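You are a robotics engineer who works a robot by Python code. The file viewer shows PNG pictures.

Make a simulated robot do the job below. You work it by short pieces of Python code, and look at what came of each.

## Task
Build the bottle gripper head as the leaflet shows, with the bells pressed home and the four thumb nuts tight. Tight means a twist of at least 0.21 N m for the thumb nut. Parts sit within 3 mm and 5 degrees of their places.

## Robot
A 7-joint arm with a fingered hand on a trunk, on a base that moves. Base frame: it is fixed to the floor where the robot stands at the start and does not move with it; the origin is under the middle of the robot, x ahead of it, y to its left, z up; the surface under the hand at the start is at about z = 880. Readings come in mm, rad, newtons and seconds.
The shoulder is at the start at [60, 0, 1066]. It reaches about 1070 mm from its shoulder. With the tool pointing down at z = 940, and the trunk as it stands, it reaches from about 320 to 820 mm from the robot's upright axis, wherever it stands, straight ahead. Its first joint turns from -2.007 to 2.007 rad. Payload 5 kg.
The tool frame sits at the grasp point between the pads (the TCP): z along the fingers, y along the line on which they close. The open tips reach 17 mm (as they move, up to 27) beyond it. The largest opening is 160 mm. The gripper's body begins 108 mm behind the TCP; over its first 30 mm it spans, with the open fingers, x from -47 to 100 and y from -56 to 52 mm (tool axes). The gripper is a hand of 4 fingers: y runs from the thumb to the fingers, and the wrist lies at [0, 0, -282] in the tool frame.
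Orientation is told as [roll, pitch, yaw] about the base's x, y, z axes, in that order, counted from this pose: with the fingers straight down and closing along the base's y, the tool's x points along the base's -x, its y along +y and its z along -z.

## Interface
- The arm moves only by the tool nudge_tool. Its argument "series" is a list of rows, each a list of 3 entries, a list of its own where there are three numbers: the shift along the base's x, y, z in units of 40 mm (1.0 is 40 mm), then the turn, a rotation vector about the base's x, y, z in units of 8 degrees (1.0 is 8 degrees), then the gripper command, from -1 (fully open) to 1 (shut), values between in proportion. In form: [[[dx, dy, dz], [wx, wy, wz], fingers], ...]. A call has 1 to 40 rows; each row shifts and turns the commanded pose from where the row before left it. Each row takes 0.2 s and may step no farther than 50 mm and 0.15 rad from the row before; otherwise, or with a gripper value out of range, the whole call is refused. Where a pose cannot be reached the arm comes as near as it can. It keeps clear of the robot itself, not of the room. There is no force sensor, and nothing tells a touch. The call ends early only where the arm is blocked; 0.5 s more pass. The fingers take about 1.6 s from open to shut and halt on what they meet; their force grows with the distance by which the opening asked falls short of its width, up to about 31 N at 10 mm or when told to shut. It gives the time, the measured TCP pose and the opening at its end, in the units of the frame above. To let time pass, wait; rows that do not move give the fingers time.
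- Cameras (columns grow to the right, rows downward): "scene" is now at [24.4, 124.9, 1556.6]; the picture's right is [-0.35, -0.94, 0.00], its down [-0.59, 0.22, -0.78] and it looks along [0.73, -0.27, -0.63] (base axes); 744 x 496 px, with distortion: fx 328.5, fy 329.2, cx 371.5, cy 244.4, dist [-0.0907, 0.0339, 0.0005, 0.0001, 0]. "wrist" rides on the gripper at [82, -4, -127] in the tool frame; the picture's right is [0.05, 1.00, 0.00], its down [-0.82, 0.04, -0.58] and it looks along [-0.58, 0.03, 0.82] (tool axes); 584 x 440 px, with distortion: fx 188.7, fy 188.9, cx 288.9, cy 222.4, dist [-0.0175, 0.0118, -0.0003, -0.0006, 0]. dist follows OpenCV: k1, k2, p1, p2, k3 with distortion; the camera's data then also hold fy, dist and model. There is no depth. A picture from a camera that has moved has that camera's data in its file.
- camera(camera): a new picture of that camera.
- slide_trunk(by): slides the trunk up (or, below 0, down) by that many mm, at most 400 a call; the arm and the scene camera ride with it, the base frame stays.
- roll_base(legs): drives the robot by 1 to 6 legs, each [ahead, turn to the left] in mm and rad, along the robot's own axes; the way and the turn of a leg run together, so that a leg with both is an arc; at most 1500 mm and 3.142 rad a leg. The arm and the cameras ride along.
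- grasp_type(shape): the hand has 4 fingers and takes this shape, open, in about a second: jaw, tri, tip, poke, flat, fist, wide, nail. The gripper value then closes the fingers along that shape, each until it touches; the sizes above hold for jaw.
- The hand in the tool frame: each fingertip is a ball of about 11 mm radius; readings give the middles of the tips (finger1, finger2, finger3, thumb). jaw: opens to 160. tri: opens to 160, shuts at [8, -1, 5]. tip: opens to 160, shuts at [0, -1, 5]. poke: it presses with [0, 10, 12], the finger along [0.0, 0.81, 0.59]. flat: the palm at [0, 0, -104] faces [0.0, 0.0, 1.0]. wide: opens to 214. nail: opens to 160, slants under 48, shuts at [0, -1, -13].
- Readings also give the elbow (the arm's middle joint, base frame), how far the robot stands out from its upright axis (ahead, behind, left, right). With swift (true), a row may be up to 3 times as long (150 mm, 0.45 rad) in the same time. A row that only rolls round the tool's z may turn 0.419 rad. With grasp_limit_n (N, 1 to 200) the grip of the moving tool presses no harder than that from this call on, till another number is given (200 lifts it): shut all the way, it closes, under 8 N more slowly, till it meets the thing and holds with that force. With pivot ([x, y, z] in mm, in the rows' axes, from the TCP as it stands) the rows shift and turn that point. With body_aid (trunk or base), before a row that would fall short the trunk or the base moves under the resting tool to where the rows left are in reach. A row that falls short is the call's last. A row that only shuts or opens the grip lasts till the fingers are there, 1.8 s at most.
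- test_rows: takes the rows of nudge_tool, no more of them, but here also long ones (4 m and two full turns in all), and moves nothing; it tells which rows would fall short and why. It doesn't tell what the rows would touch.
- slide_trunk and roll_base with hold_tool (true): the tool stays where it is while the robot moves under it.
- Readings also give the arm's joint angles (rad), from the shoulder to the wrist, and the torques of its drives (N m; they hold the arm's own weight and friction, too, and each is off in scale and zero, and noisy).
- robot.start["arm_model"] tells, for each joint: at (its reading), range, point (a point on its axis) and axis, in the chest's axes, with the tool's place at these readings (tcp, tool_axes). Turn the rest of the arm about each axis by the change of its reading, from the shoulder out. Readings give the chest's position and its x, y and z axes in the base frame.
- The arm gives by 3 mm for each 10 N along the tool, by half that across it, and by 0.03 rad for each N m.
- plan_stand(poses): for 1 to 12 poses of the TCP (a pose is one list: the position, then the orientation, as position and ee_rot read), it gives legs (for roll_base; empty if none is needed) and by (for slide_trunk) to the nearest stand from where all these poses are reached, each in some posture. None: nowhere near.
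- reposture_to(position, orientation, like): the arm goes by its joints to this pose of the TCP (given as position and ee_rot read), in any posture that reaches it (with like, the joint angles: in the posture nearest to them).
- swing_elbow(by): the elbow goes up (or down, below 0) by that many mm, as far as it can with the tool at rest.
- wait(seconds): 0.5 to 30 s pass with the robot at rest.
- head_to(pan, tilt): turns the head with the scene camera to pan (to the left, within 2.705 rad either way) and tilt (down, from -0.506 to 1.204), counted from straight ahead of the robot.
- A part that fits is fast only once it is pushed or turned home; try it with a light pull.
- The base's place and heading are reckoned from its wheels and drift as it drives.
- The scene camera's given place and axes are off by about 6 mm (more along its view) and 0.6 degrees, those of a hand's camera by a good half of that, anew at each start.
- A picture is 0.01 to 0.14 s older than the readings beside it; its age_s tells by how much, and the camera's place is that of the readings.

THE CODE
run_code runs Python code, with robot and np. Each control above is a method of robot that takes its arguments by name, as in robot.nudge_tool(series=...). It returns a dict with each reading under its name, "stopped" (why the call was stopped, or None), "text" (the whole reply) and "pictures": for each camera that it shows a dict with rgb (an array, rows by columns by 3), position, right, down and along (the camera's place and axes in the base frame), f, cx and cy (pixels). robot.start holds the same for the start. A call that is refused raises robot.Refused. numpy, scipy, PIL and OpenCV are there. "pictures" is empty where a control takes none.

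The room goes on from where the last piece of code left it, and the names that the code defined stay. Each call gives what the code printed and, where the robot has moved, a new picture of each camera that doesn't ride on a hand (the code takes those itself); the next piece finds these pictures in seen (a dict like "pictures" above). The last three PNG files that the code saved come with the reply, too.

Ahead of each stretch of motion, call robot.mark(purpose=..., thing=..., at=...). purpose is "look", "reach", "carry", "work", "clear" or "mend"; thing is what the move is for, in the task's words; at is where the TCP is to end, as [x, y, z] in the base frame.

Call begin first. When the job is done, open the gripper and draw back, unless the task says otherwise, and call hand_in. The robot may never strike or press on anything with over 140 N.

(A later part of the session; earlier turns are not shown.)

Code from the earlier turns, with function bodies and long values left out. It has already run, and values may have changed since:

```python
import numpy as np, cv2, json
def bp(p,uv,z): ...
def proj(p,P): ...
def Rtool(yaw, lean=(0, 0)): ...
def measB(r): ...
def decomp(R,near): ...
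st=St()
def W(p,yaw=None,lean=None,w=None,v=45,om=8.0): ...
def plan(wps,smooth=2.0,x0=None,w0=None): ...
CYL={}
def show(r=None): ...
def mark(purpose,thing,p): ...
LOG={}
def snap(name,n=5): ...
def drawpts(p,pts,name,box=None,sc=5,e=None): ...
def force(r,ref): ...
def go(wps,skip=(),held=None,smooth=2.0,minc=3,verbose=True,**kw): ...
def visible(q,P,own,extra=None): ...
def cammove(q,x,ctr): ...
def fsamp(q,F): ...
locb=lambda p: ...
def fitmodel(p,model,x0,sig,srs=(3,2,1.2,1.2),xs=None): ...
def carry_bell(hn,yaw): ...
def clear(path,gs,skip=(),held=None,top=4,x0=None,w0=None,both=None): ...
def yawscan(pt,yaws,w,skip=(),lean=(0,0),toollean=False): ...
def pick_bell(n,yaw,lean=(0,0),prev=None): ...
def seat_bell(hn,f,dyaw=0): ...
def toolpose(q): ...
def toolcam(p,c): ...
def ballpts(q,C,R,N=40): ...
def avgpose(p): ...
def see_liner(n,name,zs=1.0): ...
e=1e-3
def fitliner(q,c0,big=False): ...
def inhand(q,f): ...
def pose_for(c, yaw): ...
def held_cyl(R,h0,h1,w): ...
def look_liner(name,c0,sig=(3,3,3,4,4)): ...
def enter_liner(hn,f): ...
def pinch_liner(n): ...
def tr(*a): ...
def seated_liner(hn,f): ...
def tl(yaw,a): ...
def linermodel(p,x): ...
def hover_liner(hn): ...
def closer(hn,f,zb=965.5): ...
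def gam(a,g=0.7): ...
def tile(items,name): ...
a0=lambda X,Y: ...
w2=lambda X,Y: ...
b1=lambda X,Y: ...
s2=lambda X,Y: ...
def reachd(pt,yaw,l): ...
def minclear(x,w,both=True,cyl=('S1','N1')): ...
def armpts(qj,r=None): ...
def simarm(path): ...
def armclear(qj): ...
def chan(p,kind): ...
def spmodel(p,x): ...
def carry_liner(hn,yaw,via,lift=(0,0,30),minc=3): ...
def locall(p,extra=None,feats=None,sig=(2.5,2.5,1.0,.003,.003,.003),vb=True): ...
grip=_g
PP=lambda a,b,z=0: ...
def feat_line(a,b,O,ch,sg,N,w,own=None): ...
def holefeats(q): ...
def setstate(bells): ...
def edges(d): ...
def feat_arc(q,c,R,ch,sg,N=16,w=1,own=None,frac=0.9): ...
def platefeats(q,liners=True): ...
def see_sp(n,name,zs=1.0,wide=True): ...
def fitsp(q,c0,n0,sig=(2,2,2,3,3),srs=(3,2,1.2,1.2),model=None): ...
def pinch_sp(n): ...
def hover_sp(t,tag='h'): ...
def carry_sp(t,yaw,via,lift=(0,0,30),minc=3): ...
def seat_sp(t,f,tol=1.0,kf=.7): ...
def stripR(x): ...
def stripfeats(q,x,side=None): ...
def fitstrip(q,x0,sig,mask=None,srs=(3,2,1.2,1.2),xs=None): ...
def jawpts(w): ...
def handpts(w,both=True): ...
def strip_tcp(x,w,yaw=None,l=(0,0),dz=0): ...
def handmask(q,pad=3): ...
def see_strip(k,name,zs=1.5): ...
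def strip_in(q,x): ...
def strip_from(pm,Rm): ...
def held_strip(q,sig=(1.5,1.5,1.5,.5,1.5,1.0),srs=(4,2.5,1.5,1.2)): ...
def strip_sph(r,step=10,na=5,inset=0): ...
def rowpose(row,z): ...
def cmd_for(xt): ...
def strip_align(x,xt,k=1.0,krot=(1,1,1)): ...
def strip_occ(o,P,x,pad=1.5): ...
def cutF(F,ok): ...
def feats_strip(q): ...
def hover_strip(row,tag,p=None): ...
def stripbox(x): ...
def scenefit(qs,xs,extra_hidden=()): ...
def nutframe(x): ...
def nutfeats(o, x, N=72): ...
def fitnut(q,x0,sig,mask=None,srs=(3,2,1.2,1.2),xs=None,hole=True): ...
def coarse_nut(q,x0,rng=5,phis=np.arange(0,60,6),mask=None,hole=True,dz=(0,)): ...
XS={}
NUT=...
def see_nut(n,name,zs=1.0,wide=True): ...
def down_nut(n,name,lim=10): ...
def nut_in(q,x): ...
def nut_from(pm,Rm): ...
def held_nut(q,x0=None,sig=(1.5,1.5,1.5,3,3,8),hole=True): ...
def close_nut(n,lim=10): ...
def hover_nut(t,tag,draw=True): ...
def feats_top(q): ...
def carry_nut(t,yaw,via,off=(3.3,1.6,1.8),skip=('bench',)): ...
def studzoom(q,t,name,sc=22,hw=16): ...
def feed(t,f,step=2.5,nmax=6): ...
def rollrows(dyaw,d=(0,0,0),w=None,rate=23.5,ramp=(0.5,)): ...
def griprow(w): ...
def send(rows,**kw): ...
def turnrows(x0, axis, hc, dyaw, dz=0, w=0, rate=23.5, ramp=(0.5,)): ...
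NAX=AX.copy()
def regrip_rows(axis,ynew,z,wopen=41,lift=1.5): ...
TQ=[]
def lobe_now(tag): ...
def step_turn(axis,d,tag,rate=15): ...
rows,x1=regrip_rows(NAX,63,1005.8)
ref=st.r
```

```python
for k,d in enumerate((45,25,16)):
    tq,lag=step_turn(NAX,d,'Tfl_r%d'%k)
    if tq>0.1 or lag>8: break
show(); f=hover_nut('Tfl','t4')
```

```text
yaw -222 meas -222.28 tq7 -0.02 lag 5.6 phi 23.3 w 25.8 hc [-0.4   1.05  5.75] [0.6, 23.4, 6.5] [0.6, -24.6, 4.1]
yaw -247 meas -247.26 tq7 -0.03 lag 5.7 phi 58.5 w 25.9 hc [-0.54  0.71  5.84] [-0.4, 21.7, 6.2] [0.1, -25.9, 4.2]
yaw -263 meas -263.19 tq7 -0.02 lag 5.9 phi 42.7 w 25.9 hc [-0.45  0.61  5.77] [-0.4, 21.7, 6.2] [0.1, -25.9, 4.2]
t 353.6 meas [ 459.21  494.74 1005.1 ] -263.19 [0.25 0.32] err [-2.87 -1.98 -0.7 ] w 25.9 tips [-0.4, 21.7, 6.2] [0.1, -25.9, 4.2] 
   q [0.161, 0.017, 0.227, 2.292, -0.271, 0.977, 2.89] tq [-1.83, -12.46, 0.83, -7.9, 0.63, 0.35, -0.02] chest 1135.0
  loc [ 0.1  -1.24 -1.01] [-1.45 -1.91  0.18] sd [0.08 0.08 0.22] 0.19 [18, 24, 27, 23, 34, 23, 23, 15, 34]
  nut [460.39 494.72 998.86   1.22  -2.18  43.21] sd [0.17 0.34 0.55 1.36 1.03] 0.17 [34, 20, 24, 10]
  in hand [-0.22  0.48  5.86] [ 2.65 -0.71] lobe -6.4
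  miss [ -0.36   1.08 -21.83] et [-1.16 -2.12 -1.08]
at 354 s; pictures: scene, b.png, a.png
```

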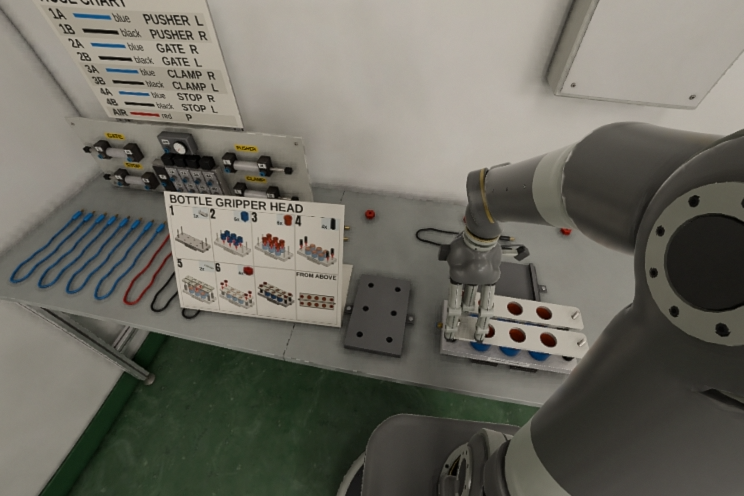

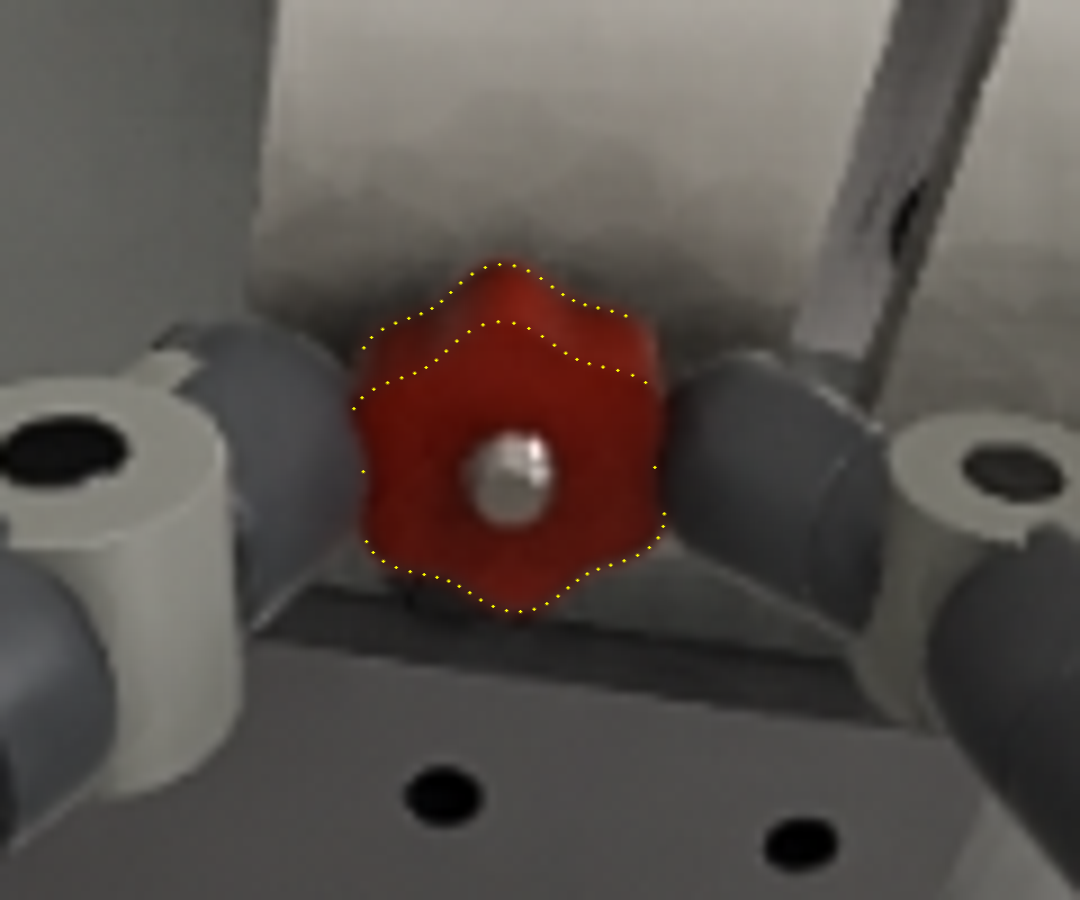

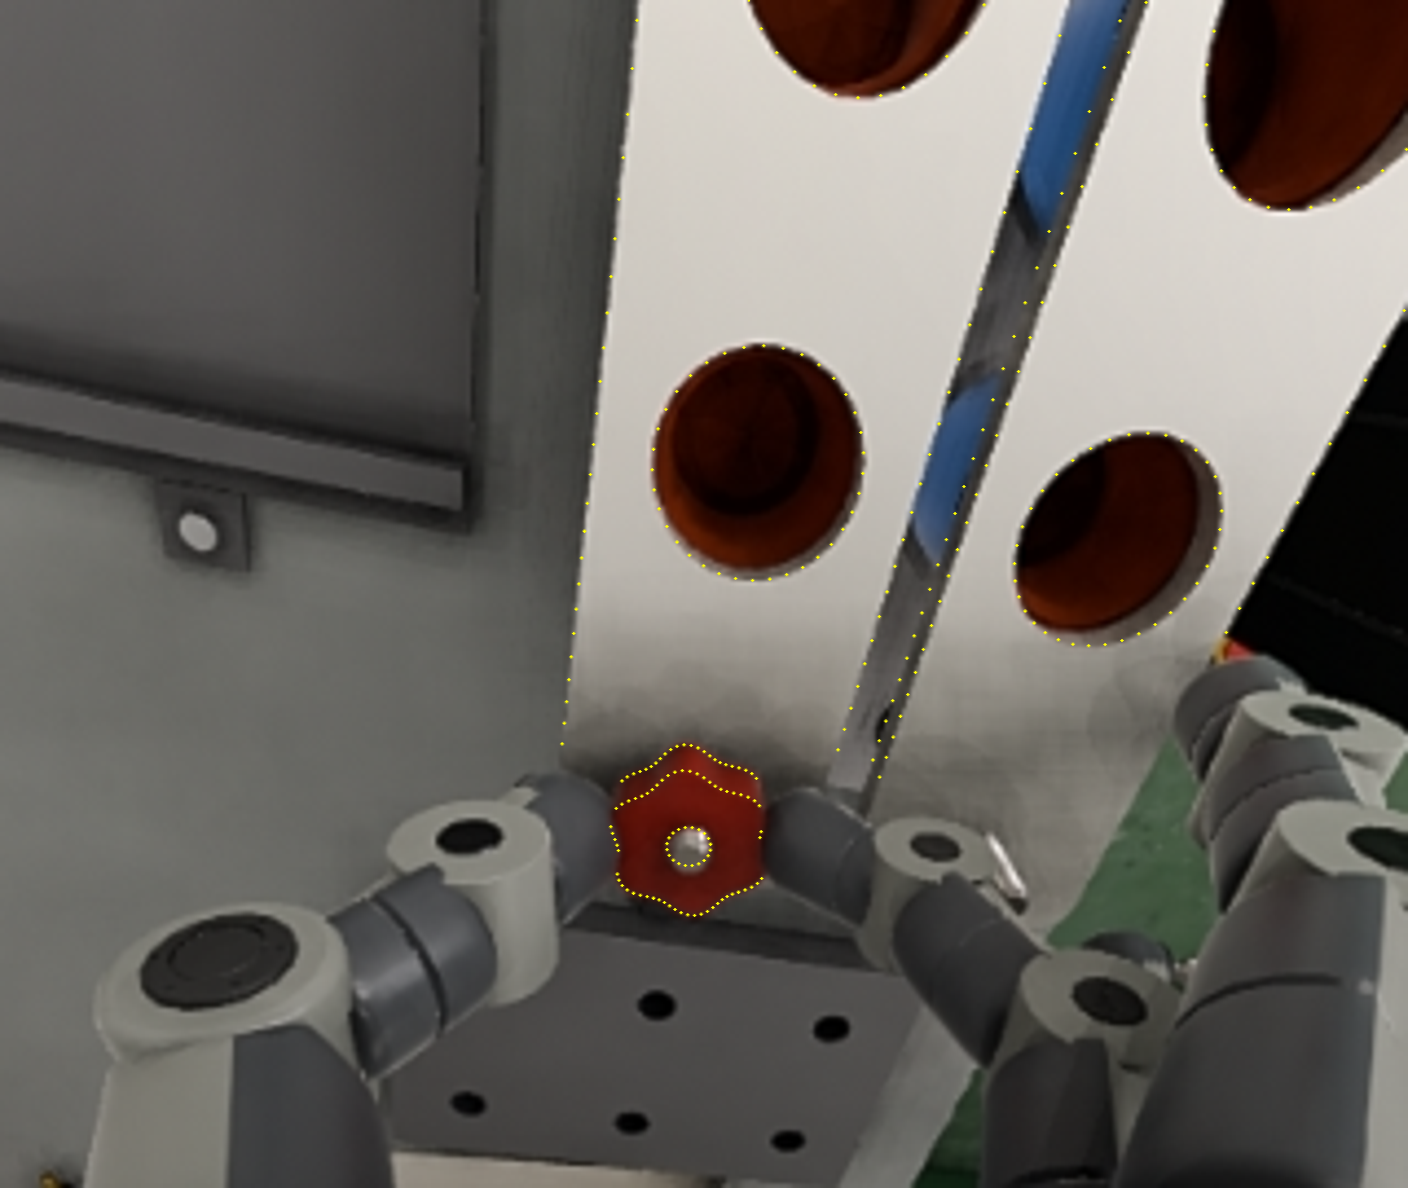

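```python
rows,x1=regrip_rows(NAX,43,1005.5); r=send(rows,grasp_limit_n=14); show(); ref=st.r; f=hover_nut('Tfl','g4')
for k,d in enumerate((45,45,45,30,30,30,30,30)):
    tq,lag=step_turn(NAX,d,'Tfl_u%d'%k)
    if tq>0.1 or lag>9: break
```

```text
t 359.6 meas [ 460.17  497.26 1005.3 ] 43.01 [-0.01 -0.16] err [-1.91  0.54 -0.2 ] w 24.8 tips [-0.4, 21.7, 6.2] [0.1, -25.9, 4.2] 
   q [0.15, 0.016, 0.211, 2.293, -0.258, 0.972, -2.468] tq [0.31, -11.54, -0.88, -7.36, -0.24, 0.32, -0.05] chest 1135.0
  loc [ 1.01 -1.66  0.07] [ 1.71  4.26 -1.19] sd [0.08 0.06 0.15] 0.2 [20, 31, 10, 5, 36, 29, 33, 33, 36, 34]
  nut [461.16 494.57 998.92  -0.35  -0.08  42.83] sd [0.27 0.25 0.57 0.87 0.92] 0.08 [28, 24, 23, 10]
  in hand [-0.52  0.25  5.56] [0.39 0.63] lobe 0.2
  miss [  0.89   0.29 -21.78] et [-1.09 -2.71 -1.02]
yaw -2 meas -2.14 tq7 -0.03 lag 1.1 phi 59.0 w 24.8 hc [-0.59  0.44  5.6 ] [-0.4, 21.7, 6.2] [0.1, -25.9, 4.2]
yaw -47 meas -47.23 tq7 0.03 lag 2.4 phi 15.4 w 24.7 hc [-1.1   0.83  5.88] [0.2, 23.3, 5.6] [0.1, -25.9, 4.2]
yaw -92 meas -91.69 tq7 0.05 lag 5.2 phi 33.5 w 23.9 hc [-0.77  1.75  6.1 ] [-0.1, 22.9, 7.1] [-0.1, -25.1, 4.2]
yaw -122 meas -121.71 tq7 0.07 lag 8.0 phi 6.2 w 23.9 hc [-0.91  1.75  6.2 ] [-0.1, 22.9, 7.1] [-0.1, -25.1, 4.2]
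yaw -152 meas -151.92 tq7 0.19 lag 15.3 phi 43.3 w 23.9 hc [-0.53  1.62  6.25] [-0.1, 22.9, 7.1] [-0.1, -25.1, 4.2]
at 365 s; pictures: scene, a.png, b.png
```

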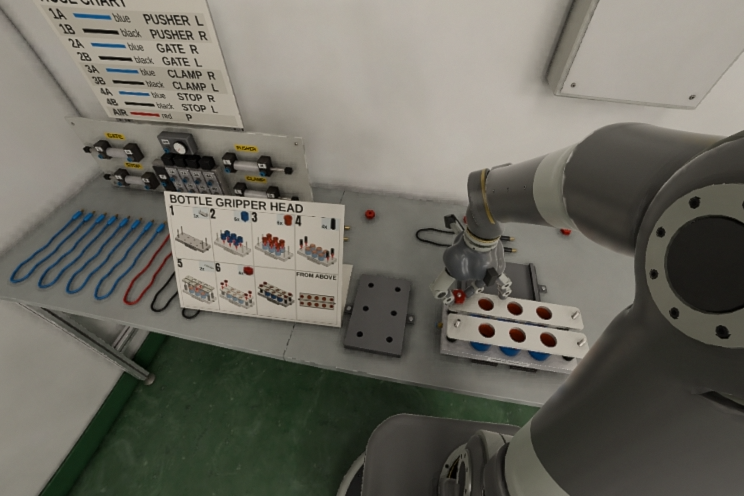

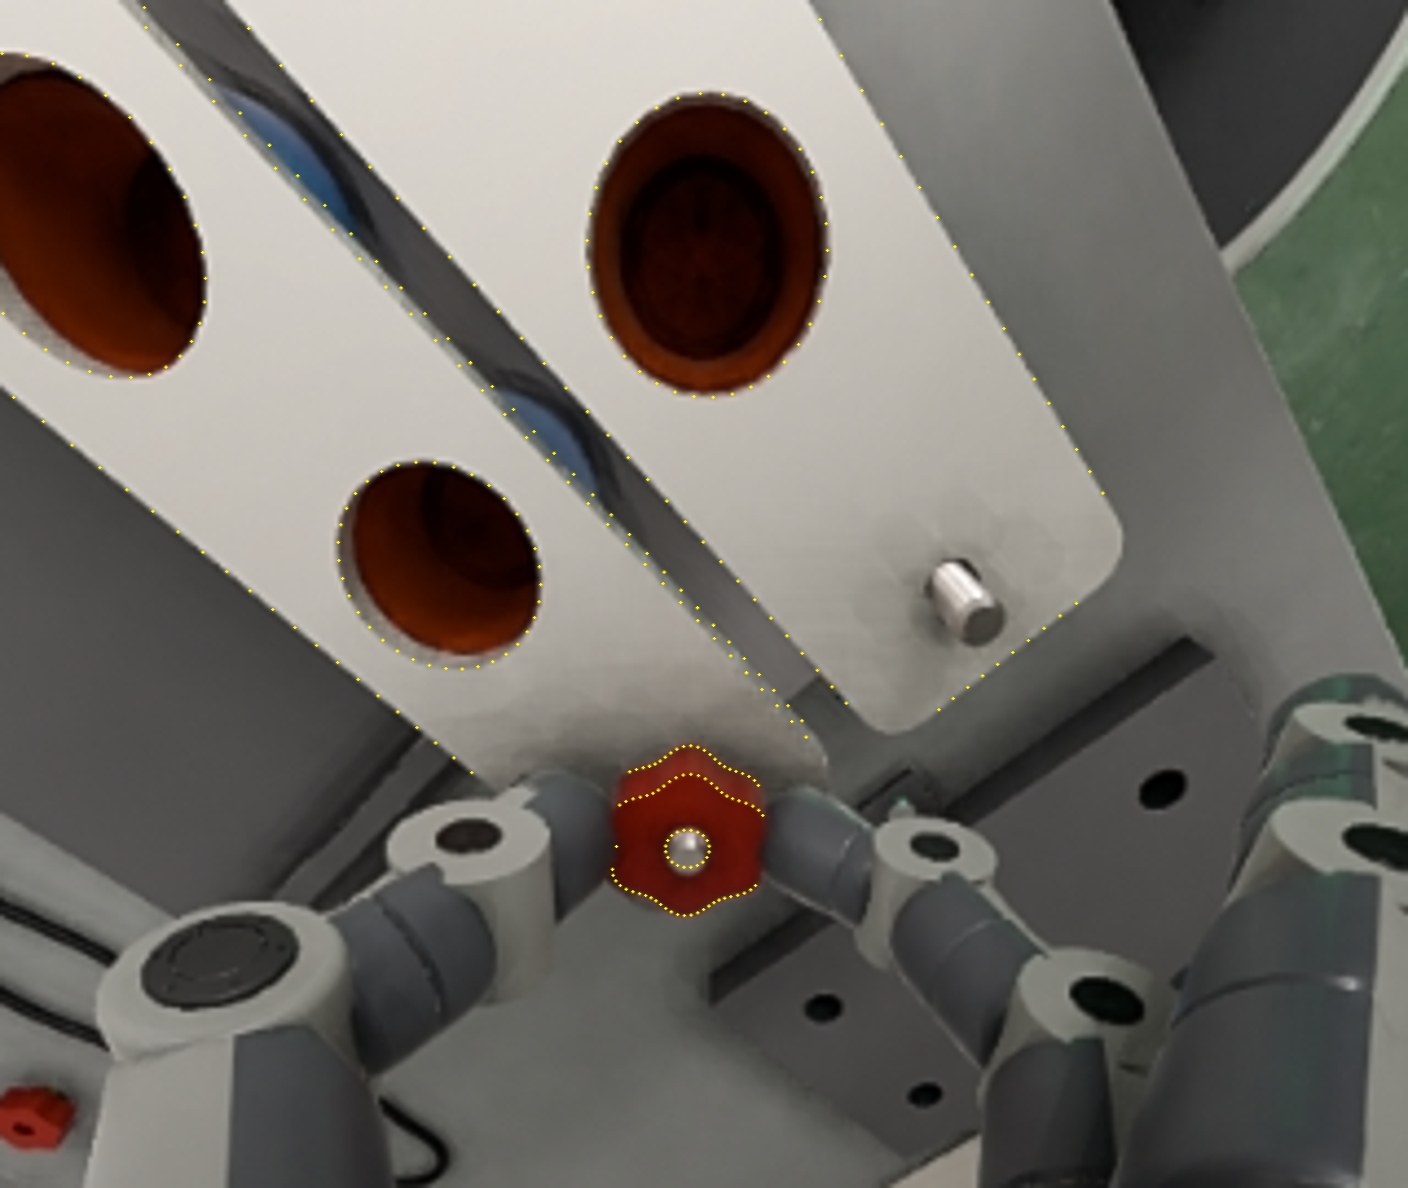

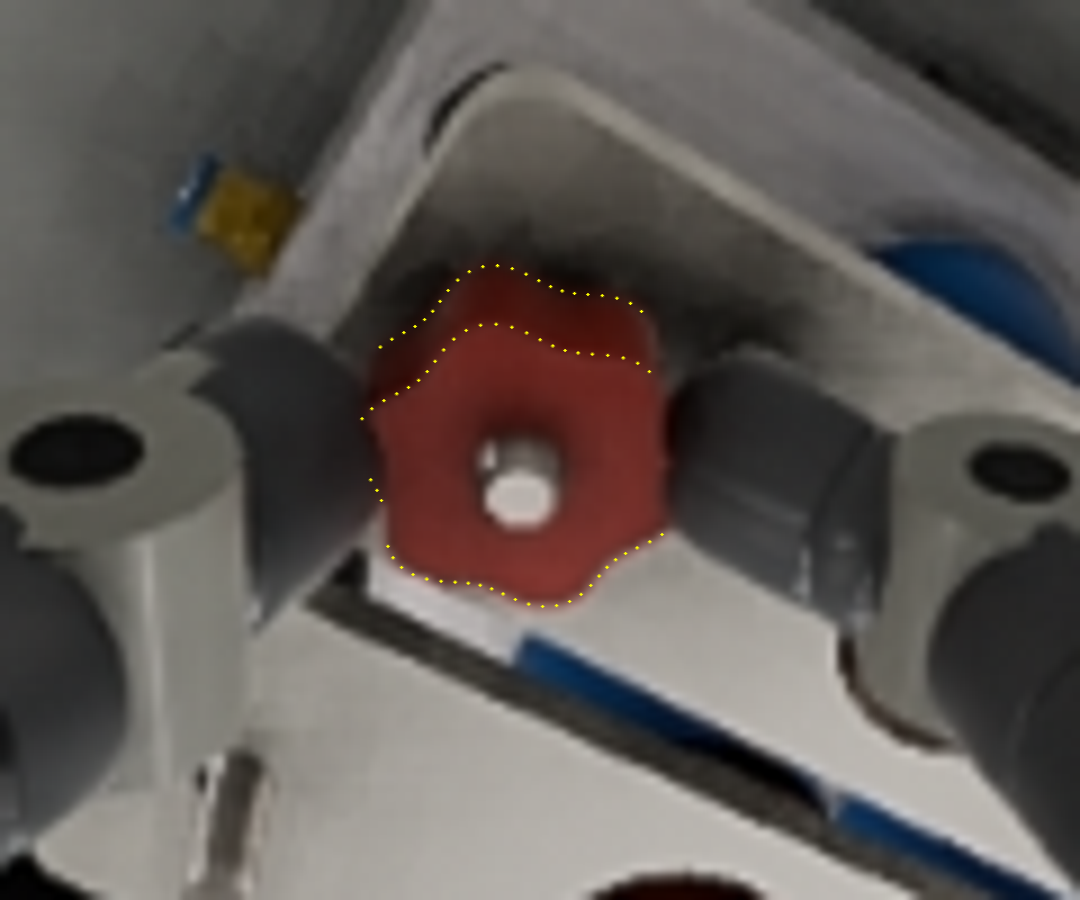

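```python
grip(0,grasp_limit_n=25); print(st.r['joint torques'],st.r['grip_width'])
for k in range(5):
    tq,lag=step_turn(NAX,10,'Tfl_v%d'%k,rate=5)
    if tq>0.33: break
show()
```

```text
[-1.09, -12.41, 0.37, -7.08, 0.65, 0.6, 0.26] 23.2
yaw -162 meas -161.37 tq7 0.30 lag 16.1 phi 34.8 w 23.2 hc [-0.71  1.73  6.18] [0.0, 23.6, 6.3] [0.2, -24.1, 3.9]
yaw -172 meas -171.74 tq7 0.29 lag 17.3 phi 25.6 w 23.8 hc [-0.61  1.72  6.02] [0.0, 23.6, 6.3] [0.2, -24.1, 3.9]
yaw -182 meas -181.31 tq7 0.39 lag 17.9 phi 16.5 w 23.8 hc [-0.08  1.69  6.04] [0.0, 23.6, 6.3] [0.2, -24.1, 3.9]
t 367.6 meas [ 460.17  495.49 1003.4 ] -181.31 [-0.23  0.01] err [-1.91 -1.23 -2.1 ] w 23.8 tips [0.0, 23.6, 6.3] [0.2, -24.1, 3.9] 
   q [0.094, 0.01, 0.155, 2.3, -0.258, 0.965, 1.454] tq [-0.79, -12.53, -0.36, -7.32, 0.39, 0.62, 0.39] chest 1135.0
at 368 s; pictures: scene, b.png
```

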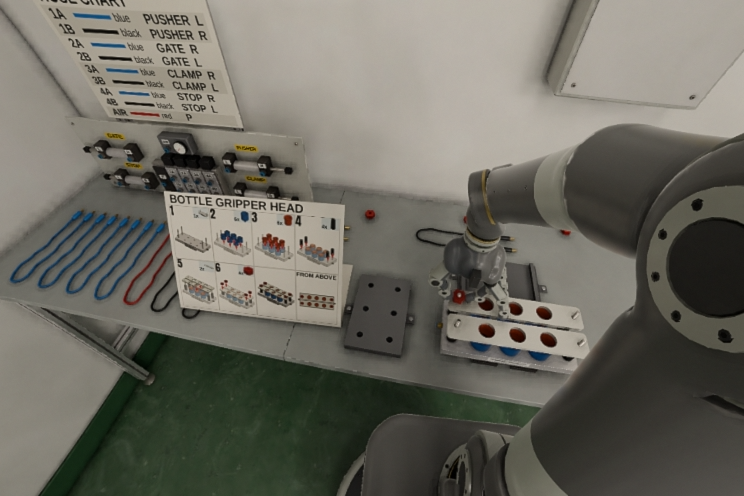

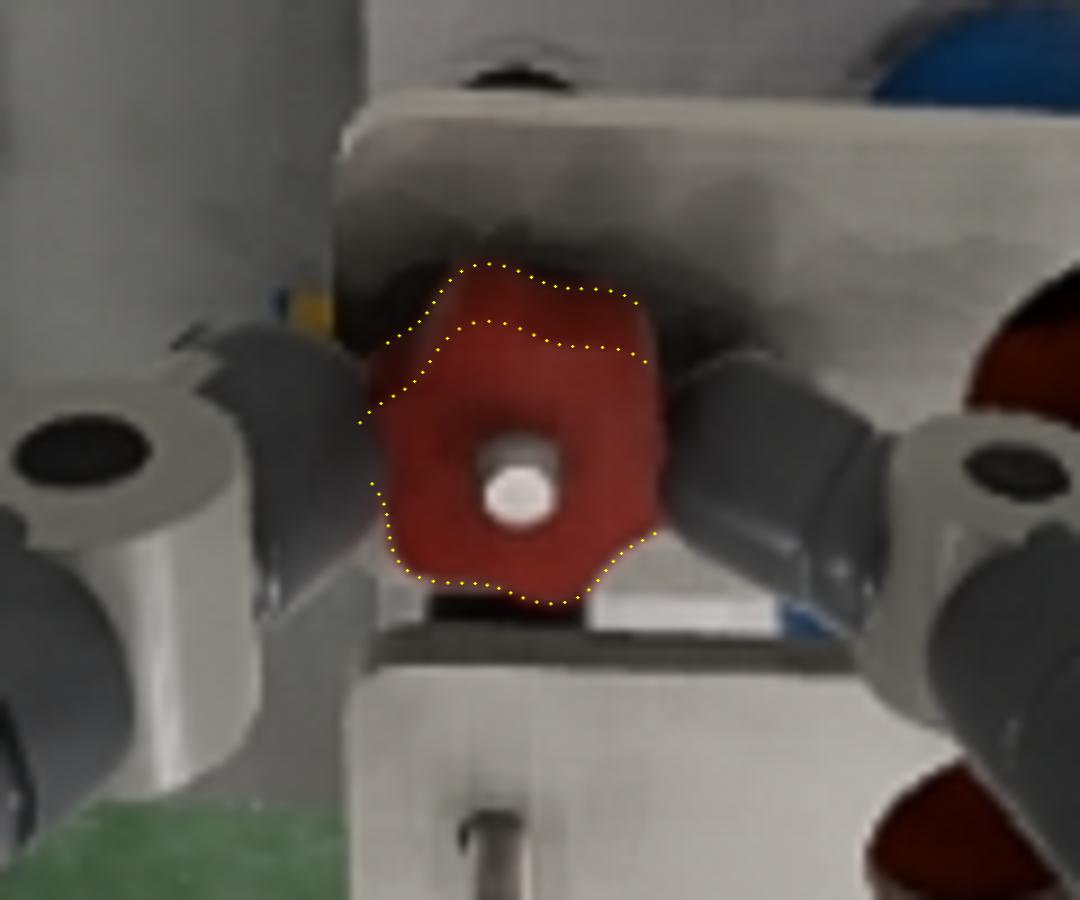

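```python
mark("clear","thumb nut",st.x[:3]+[0,0,30]); grip(44); show(); 
lag,phi=lobe_now('Tfl_end'); print('phi after release',phi)
CYL['nTfl']=[XS['Tfl'][:2].copy(),16,982,998.6]; DONE={'Tfl':phi}
for nm in ['nTflg4','S1a','top1','N2a']:
    q=avgpose(LOG[nm]); x0=NUT['N1'].copy(); a=proj(q,x0[:3]); print(nm,a)
    if not(15<a[0]<570 and 15<a[1]<320): continue
    xs=coarse_nut(q,x0,6); x0[5]=xs[5]; f=fitnut(q,x0,[4,4,.3,e,e,10,.03,.03,.03,.03],xs=xs); print(f['x'][:6],f['rms'],f['n'])
```

```text
t 369.7 meas [ 460.22  495.98 1004.1 ] -181.71 [-0.01 -0.23] err [-1.86 -0.74 -1.4 ] w 42.1 tips [0.4, 32.2, 7.3] [0.2, -35.4, 3.9] 
   q [0.094, 0.01, 0.155, 2.3, -0.255, 0.965, 1.461] tq [-0.41, -11.7, -0.4, -7.42, -0.23, 0.05, 0.03] chest 1135.0
phi after release 17.618688463033862
nTflg4 [264.1  325.82]
S1a [174.61 234.13]
[784.25 753.17 893.94  -0.     0.     7.17] 0.3792969098598453 [6, 18, 0, 14]
top1 [698.64  20.31]
N2a [450.39 264.89]
[794.68 752.13 894.04  -0.     0.    43.76] 0.44566019392185363 [0, 2, 0, 7]
at 370 s; pictures: scene, b.png
```

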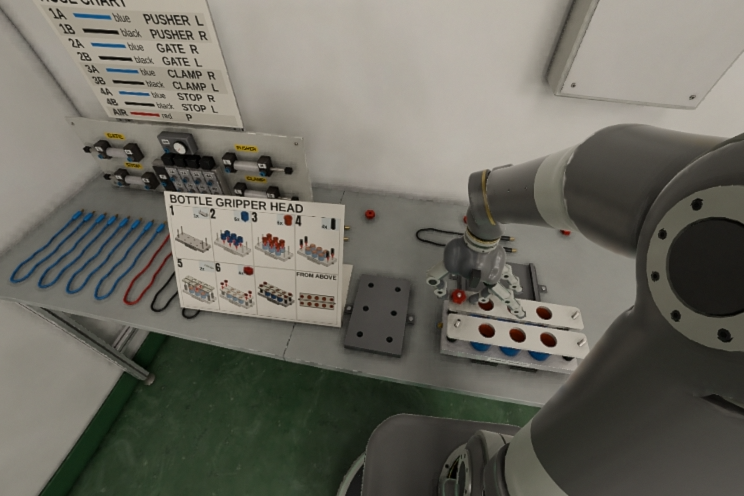

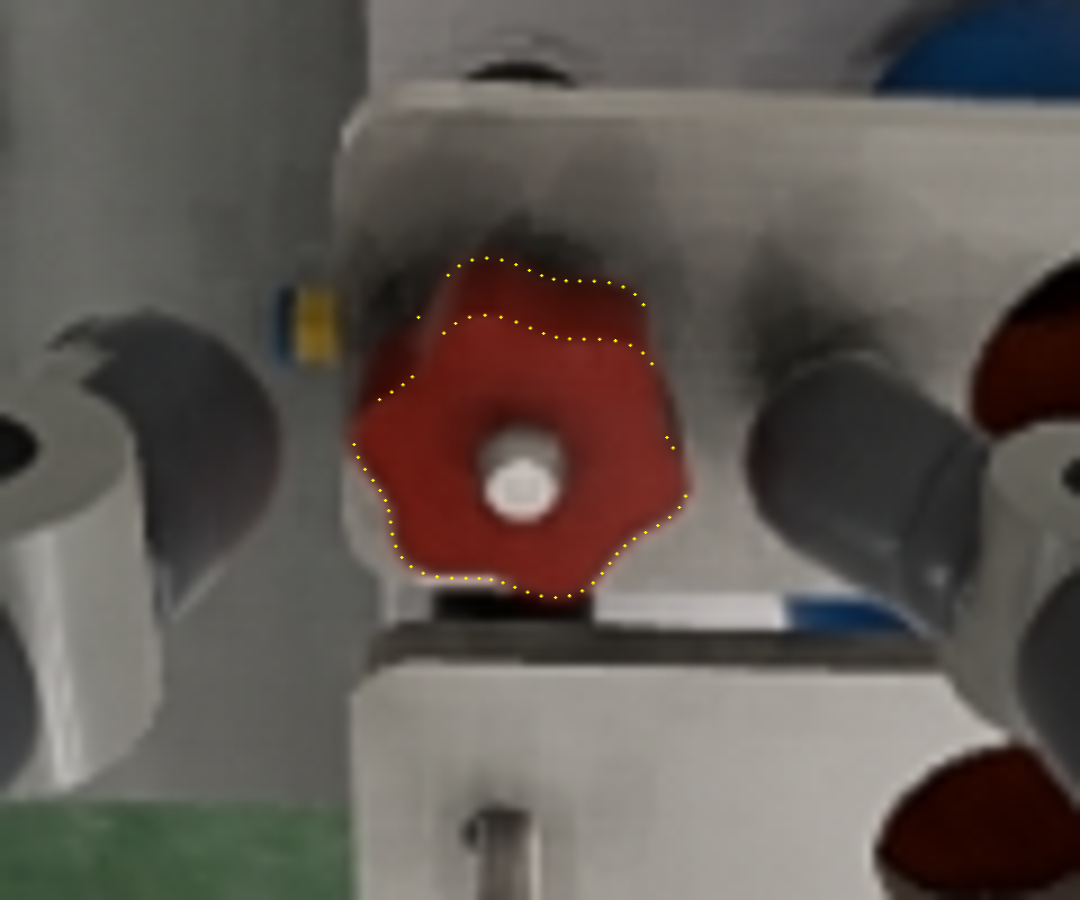

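```python
x=st.x[:3].copy(); g=NUT['N1'][:3]+[2.5,1.5,26]; mark("reach","thumb nut",g-[0,0,22])
wps=[W(x+[0,0,14],v=12),W(x+[8,5,32],v=25),W([560,560,1030],-120,om=19),W([740,705,965],-15,om=19),W(g+[-4,-3,12],0,v=30,om=12),W(g,v=12)]
pa,ga=plan(wps); Q=simarm(pa); print([tuple(armclear(q).values()) for q in Q[::2]])
go(wps,skip=('Pf','nTfl','Tfl')); show(); f=see_nut('N1','N1a')
```

```text
[(317, 383, 553), (319, 376, 547), (288, 351, 499), (251, 333, 437), (217, 334, 362), (209, 342, 289), (204, 346, 229), (182, 357, 192), (174, 361, 184)]
rows 17 [('N1', (14.6, 16, [0.0, -34.0, 4.0])), ('lHfl', (20.3, 0, [0.0, 32.0, 6.0])), ('sTfl', (21.0, 0, [0.0, 32.0, 6.0]))]
Traceback (most recent call last):
  File "code155", line 4, in <module>
    go(wps,skip=('Pf','nTfl','Tfl')); show(); f=see_nut('N1','N1a')
    ~~^^^^^^^^^^^^^^^^^^^^^^^^^^^^^^
  File "code28", line 9, in go
    return run(pa,ga,**kw)
  File "code13", line 93, in run
    r=robot.nudge_tool(series=torows(path[i:i+40],gs[i:i+40]),**kw); st.r=r
Refused: row 4 steps farther than a row can; nothing moved
at 370 s; pictures: scene
```

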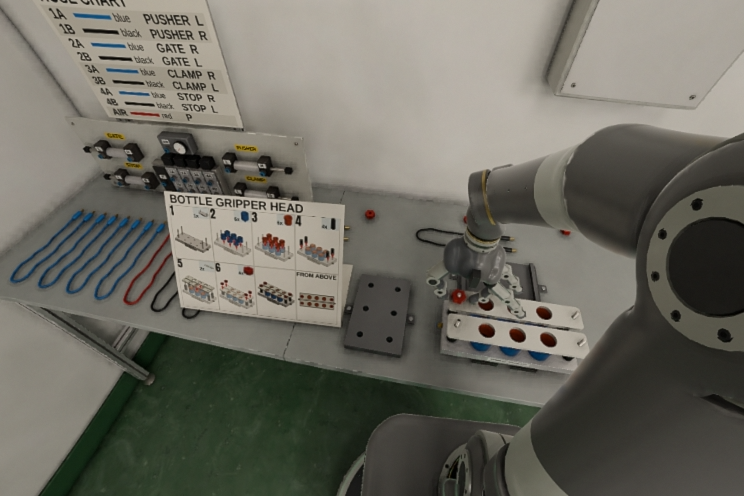

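```python
wps=[W(x+[0,0,14],v=12),W(x+[8,5,32],-175,v=25),W([560,560,1030],-115),W([740,705,965],-18),W(g+[-4,-3,12],0,v=30),W(g,v=12)]
go(wps,skip=('Pf','nTfl','Tfl')); show(); f=see_nut('N1','N1a')
```

```text
rows 28 [('N1', (14.6, 27, [0.0, -34.0, 4.0])), ('lHfl', (20.3, 0, [0.0, 32.0, 6.0])), ('sTfl', (21.0, 0, [0.0, 32.0, 6.0]))]
t 375.8 meas [792.4  748.75 921.9 ] 0.04 [ 0.11 -0.06] err [-1.1  -2.25  1.9 ] w 42.3 tips [0.4, 32.2, 7.3] [0.2, -35.4, 3.9] 
   q [-0.18, 1.14, 0.476, 0.754, -0.911, 1.576, -1.473] tq [0.34, -31.88, 5.38, -8.13, 0.15, 0.03, -0.04] chest 1135.4
  nut [791.17 750.67 893.84  34.68] was [791.  749.5 894.    0. ] 0.1 [36, 20, 18, 20] tool [791.09 748.93 920.84]
at 376 s; pictures: scene, a.png
```

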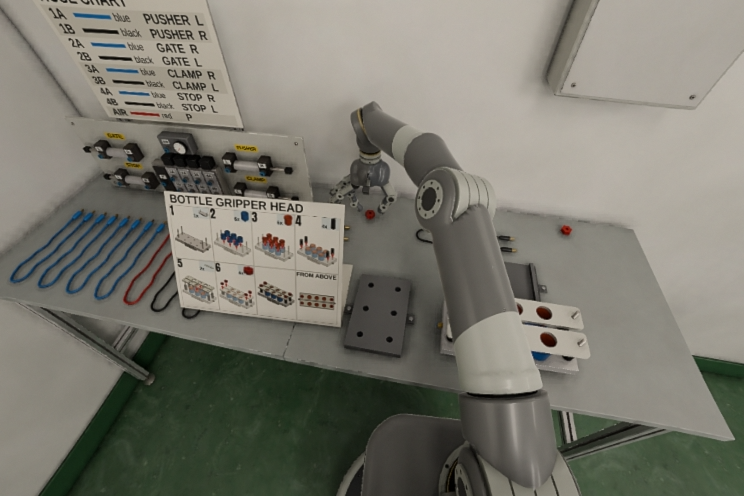

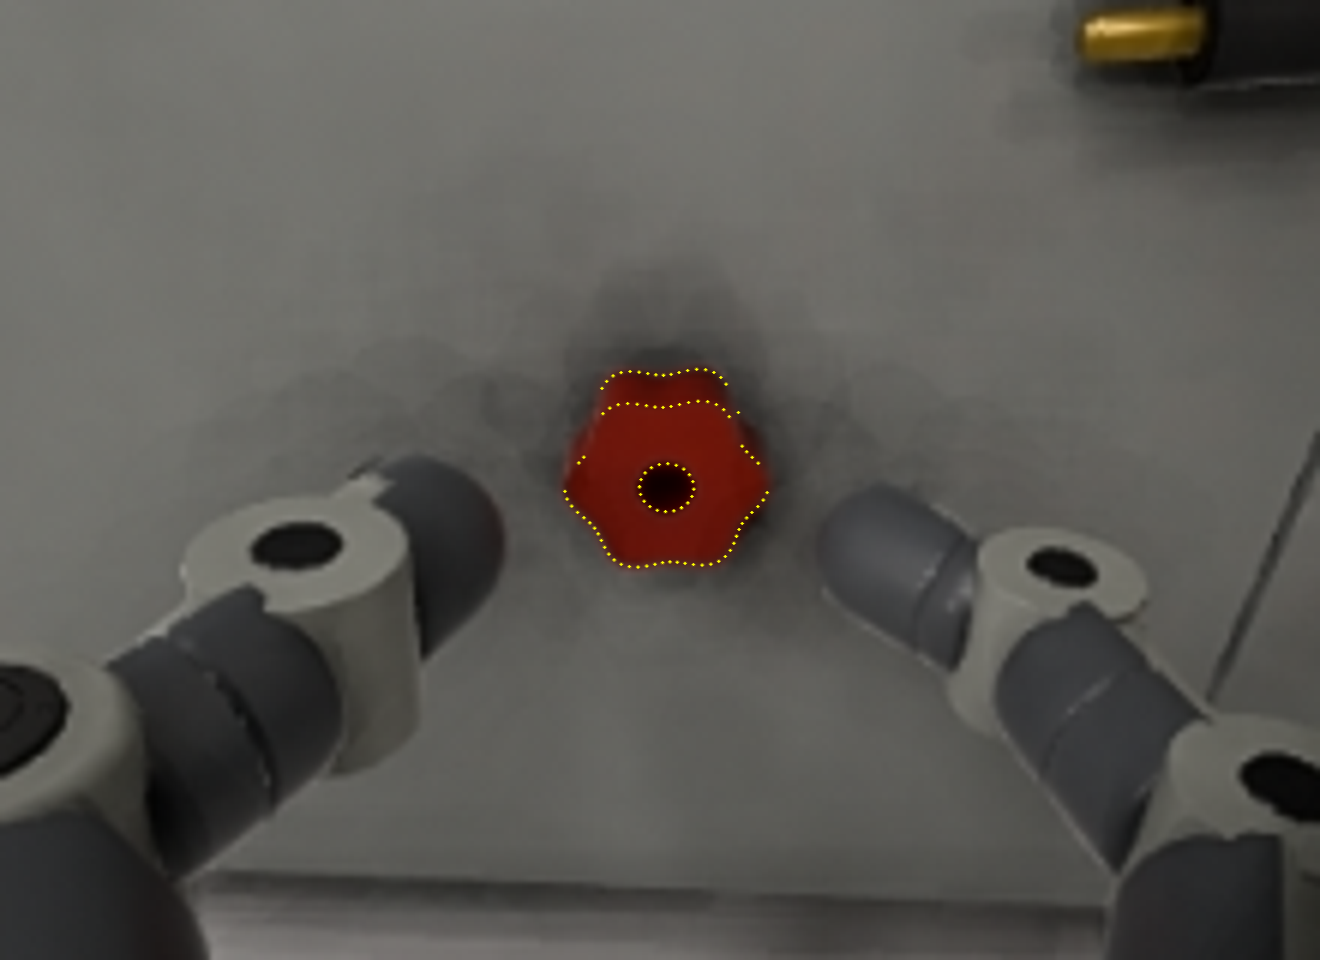

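```python
DN=4.7
def down_nut(n,name,yaw=None,lean=None):
    yaw=st.x[3] if yaw is None else yaw; lean=st.x[4:].copy() if lean is None else lean
    R=Rtool(yaw,lean); off=R@[0,0.5,5]; tgt=NUT[n][:3]+[0,0,DN-5]-off; et=toolpose(avgpose(LOG[name]))[0]-st.x[:3]; g=tgt-et*[.8,.8,.5]
    go([W(g+[0,0,7],yaw,lean,v=10)],smooth=0.7,skip=(n,),verbose=True); show(); ft=st.r['fingertips']
    f=see_nut(n,n+'b',.7,False); tgt=NUT[n][:3]+[0,0,DN-5]-off; et=toolpose(avgpose(LOG[n+'b']))[0]-st.x[:3]
    if ft[1][1]<27.5 or ft[3][1]>-29: raise RuntimeError('gap')
    g=tgt-et; g[:2]=st.x[:2]+(g[:2]-st.x[:2])*.75; go([W(g,v=5)],smooth=0.5,skip=(n,'bench'),verbose=False); show()
    f=see_nut(n,n+'o',.7,False); pm,Rm=toolpose(avgpose(LOG[n+'o'])); d=Rm.T@(NUT[n][:3]-pm); print('  in tool',d)
    return d
d=down_nut('N1','N1a',-25)
if abs(d[0])<1.8 and abs(d[1])<3 and d[2]<5.7: f=close_nut('N1',12); print(st.r['fingertips'])
```

```text
rows 4 [('bench', (10.8, 3, [0.0, -34.0, 4.0])), ('wall', (16.5, 3, [-30.0, 124.0, -14.0])), ('panel', (39.0, 2, [30.0, 124.0, -14.0]))]
t 376.9 meas [789.58 750.12 903.3 ] -24.94 [0.09 0.34] err [-3.31 -1.75 -1.82] w 42.3 tips [0.4, 32.2, 7.3] [0.2, -35.4, 3.9] 
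   q [-0.199, 1.15, 0.421, 0.761, -0.85, 1.536, -1.037] tq [0.47, -31.99, 4.92, -8.42, 0.13, -0.02, -0.06] chest 1135.4
  nut [791.   750.84 893.95  34.54] was [791.17 750.67 893.84  34.68] 0.1 [34, 21, 24, 20] tool [790.28 749.97 903.55]
t 377.6 meas [791.03 749.19 899.6 ] -24.65 [0.2  0.16] err [-2.23 -2.99 -0.63] w 42.3 tips [-0.1, 31.8, 7.4] [0.2, -35.4, 3.9] 
   q [-0.197, 1.157, 0.421, 0.761, -0.848, 1.529, -1.037] tq [0.01, -32.2, 4.56, -8.34, 0.02, -0.02, 0.04] chest 1135.4
  nut [791.13 750.27 894.15  34.62] was [791.   750.84 893.95  34.54] 0.1 [34, 21, 24, 20] tool [790.53 749.55 899.42]
  in tool [-0.25  0.93  5.27]
t 379.1 meas [791.11 749.12 899.7 ] -24.65 [0.1  0.21] err [-2.16 -3.06 -0.53] w 26.4 tips [-0.2, 22.0, 5.8] [-0.2, -27.2, 4.5] 
   q [-0.197, 1.155, 0.421, 0.761, -0.848, 1.529, -1.037] tq [-0.69, -31.82, 4.69, -8.4, 0.02, 0.06, -0.02] chest 1135.4
  nut [790.48 749.59 894.7    0.25   0.2   34.38] sd [0.31 0.16 0.54 0.77 0.83] 0.1 [30, 18, 24, 20]
  in hand [0.07 0.1  4.77] [-0.08  0.05] lobe 0.9
[[31.1, 111.6, -4.3], [-0.2, 22.0, 5.8], [-29.3, 111.6, -4.7], [-0.2, -27.2, 4.5]]
at 379 s; pictures: scene, a.png, b.png
```

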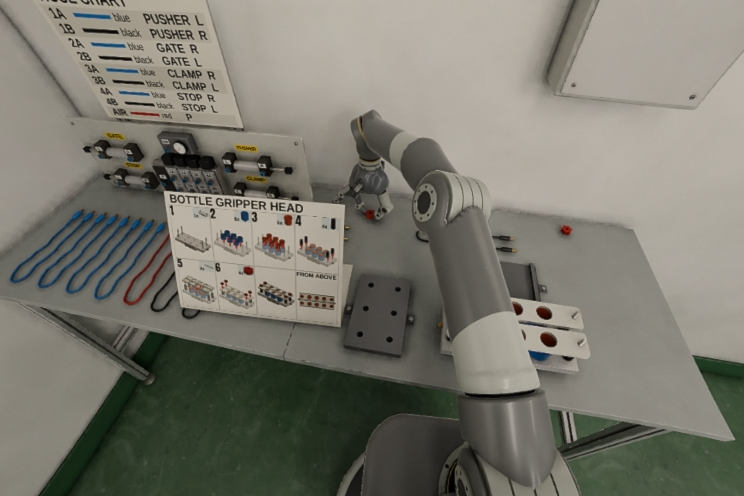

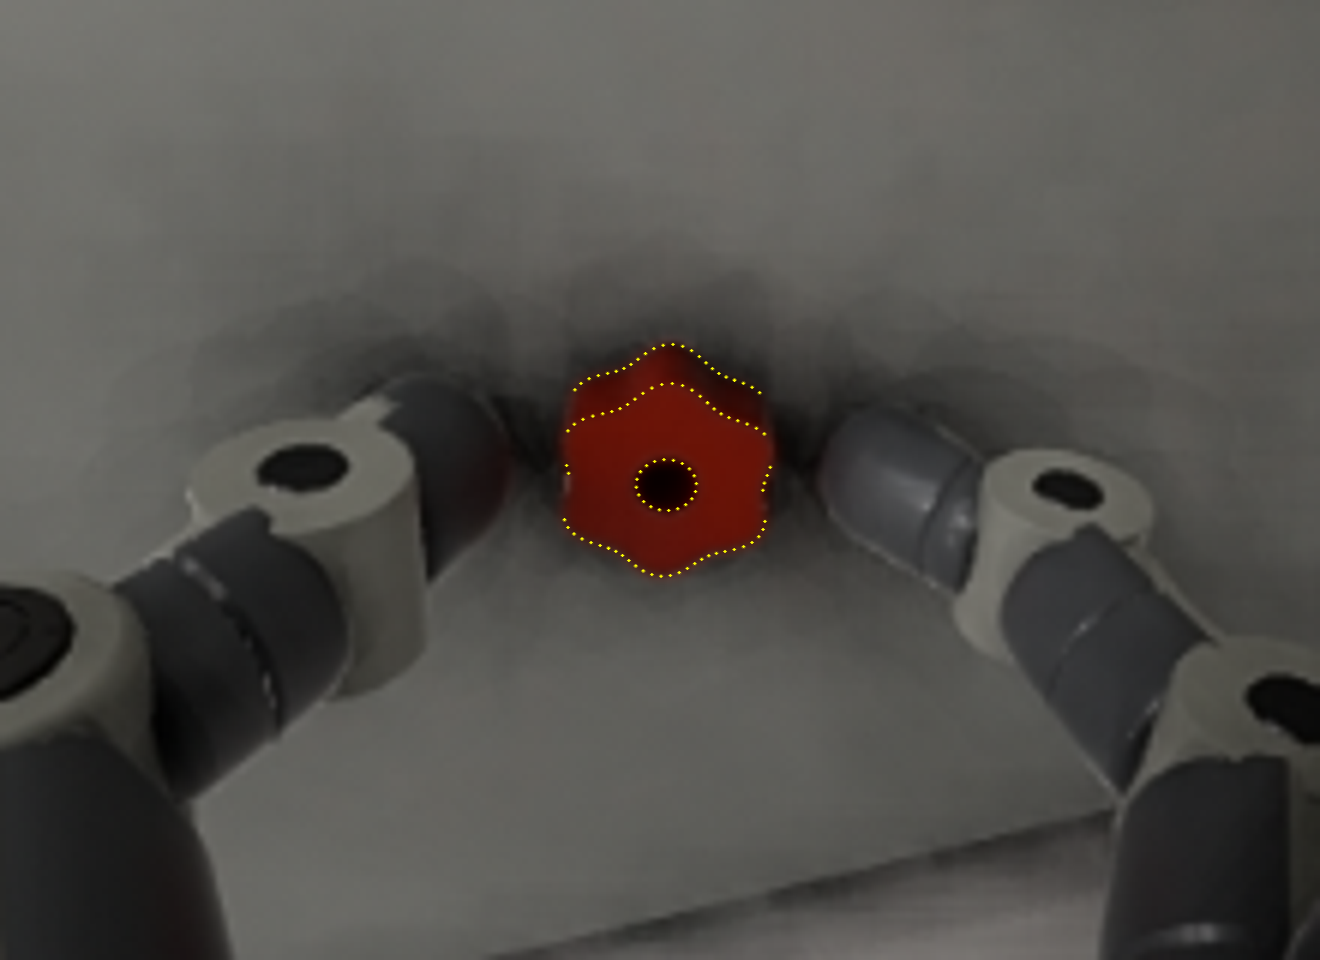

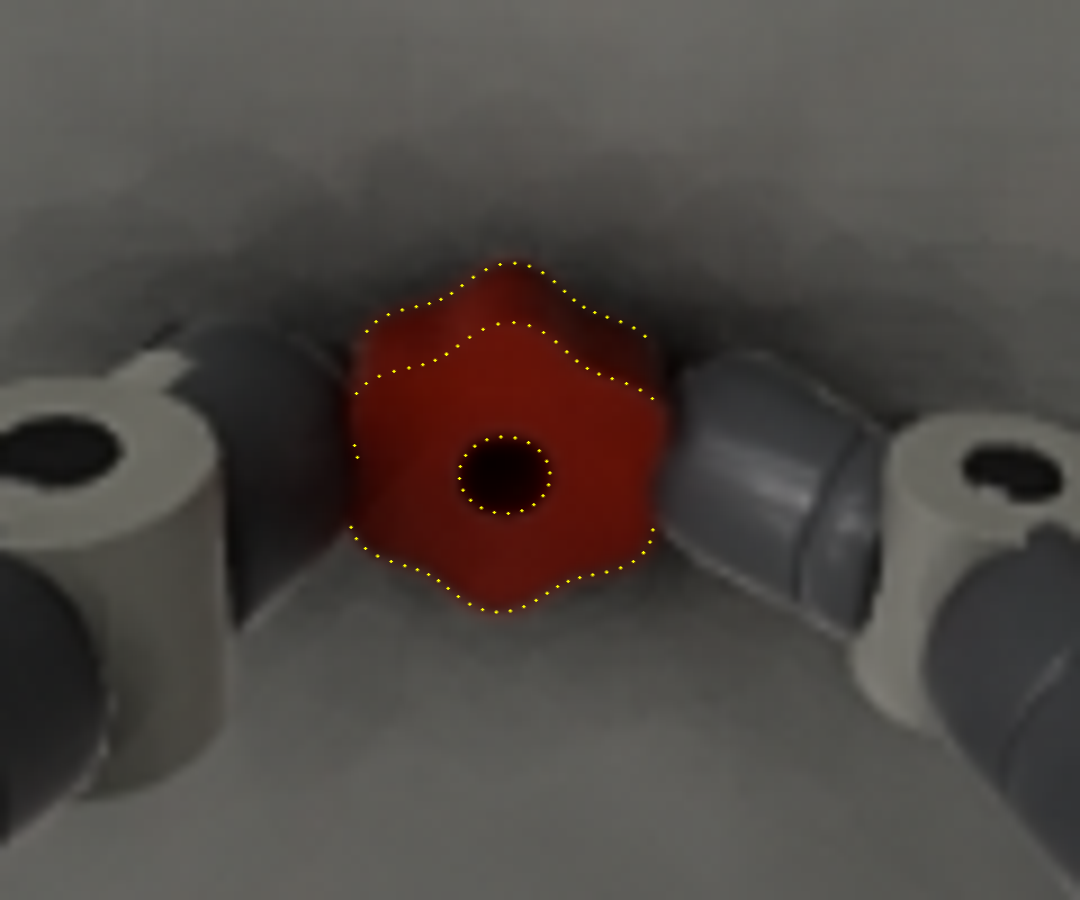

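```python
q=avgpose(LOG['Tfl_end']); pm,Rm=toolpose(q)
for nm,uv_ in(('thumb nail',(230+52/9,160+345/9)),('finger nail',(230+868/9,160+350/9))):
    print(nm,[ (Rm.T@(bp(q,np.array(uv_),pm[2]-z)-pm)).round(1).tolist() for z in(10,15,20)])
mark("carry","thumb nut",np.r_[XS['Tnl'][:2],1006])
f=carry_nut('Tnl',58,[W(st.x[:3]+[0,0,14],v=7),W(st.x[:3]+[-8,-6,45],v=25),W([700,680,985],-8),W([480,545,1055],40)],off=(2.3,2.3,1.2))
```

```text
thumb nail [[8.6, -41.7, 10.1], [5.9, -43.2, 15.1], [3.2, -44.6, 20.0]]
finger nail [[11.5, 33.7, 10.0], [8.9, 35.0, 15.0], [6.3, 36.2, 20.0]]
q end [ 0.71 -0.26  0.72  2.42 -0.08  1.09 -2.96] [164, 184, 207, 224, 297, 350, 351]
Traceback (most recent call last):
  File "code158", line 5, in <module>
    f=carry_nut('Tnl',58,[W(st.x[:3]+[0,0,14],v=7),W(st.x[:3]+[-8,-6,45],v=25),W([700,680,985],-8),W([480,545,1055],40)],off=(2.3,2.3,1.2))
  File "code139", line 18, in carry_nut
    if abs(Q[-1][6])>2.93: raise RuntimeError('q7')
                           ^^^^^^^^^^^^^^^^^^^^^^^^
RuntimeError: q7
at 379 s; pictures: none, as the robot has not moved
```

```python
f=carry_nut('Tnl',50,[W(st.x[:3]+[0,0,14],v=7),W(st.x[:3]+[-8,-6,45],v=25),W([700,680,985],-8),W([480,545,1055],35)],off=(2.3,2.3,1.2))
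```

```text
q end [ 0.69 -0.26  0.7   2.42 -0.09  1.09 -2.82] [164, 183, 207, 224, 298, 350, 351]
rows 19 [('Tnl', (6.8, 18, [9.0, 0.0, 16.0])), ('wall', (16.1, 0, [-30.0, 124.0, -14.0])), ('nTfl', (27.6, 18, [0.0, -26.0, 4.0]))]
t 383.3 meas [ 394.95  496.27 1031.3 ] 49.89 [ 0.11 -0.32] err [-3.63 -1.44 -1.37] w 26.4 tips [-0.2, 22.0, 5.8] [-0.2, -27.2, 4.5] 
   q [0.494, -0.227, 0.525, 2.423, -0.145, 1.084, -2.751] tq [0.38, -5.85, -1.89, -7.96, -0.1, 0.16, 0.01] chest 1135.5
  loc [-0.47 -0.84  0.78] [ 0.7   1.02 -1.02] sd [0.12 0.11 0.23] 0.1 [33, 32, 35, 35, 36, 36, 35, 36, 17, 36, 36]
  nut [ 396.06  495.48 1027.49    0.17   -0.22   48.37] sd [0.2  0.25 0.51 0.75 0.71] 0.1 [34, 24, 24, 20]
  in hand [0.03 0.05 4.4 ] [0.04 0.14] lobe 1.5
  miss [-0.16  0.13  6.79] et [-2.44 -2.26 -0.79]
at 383 s; pictures: scene, a.png
```

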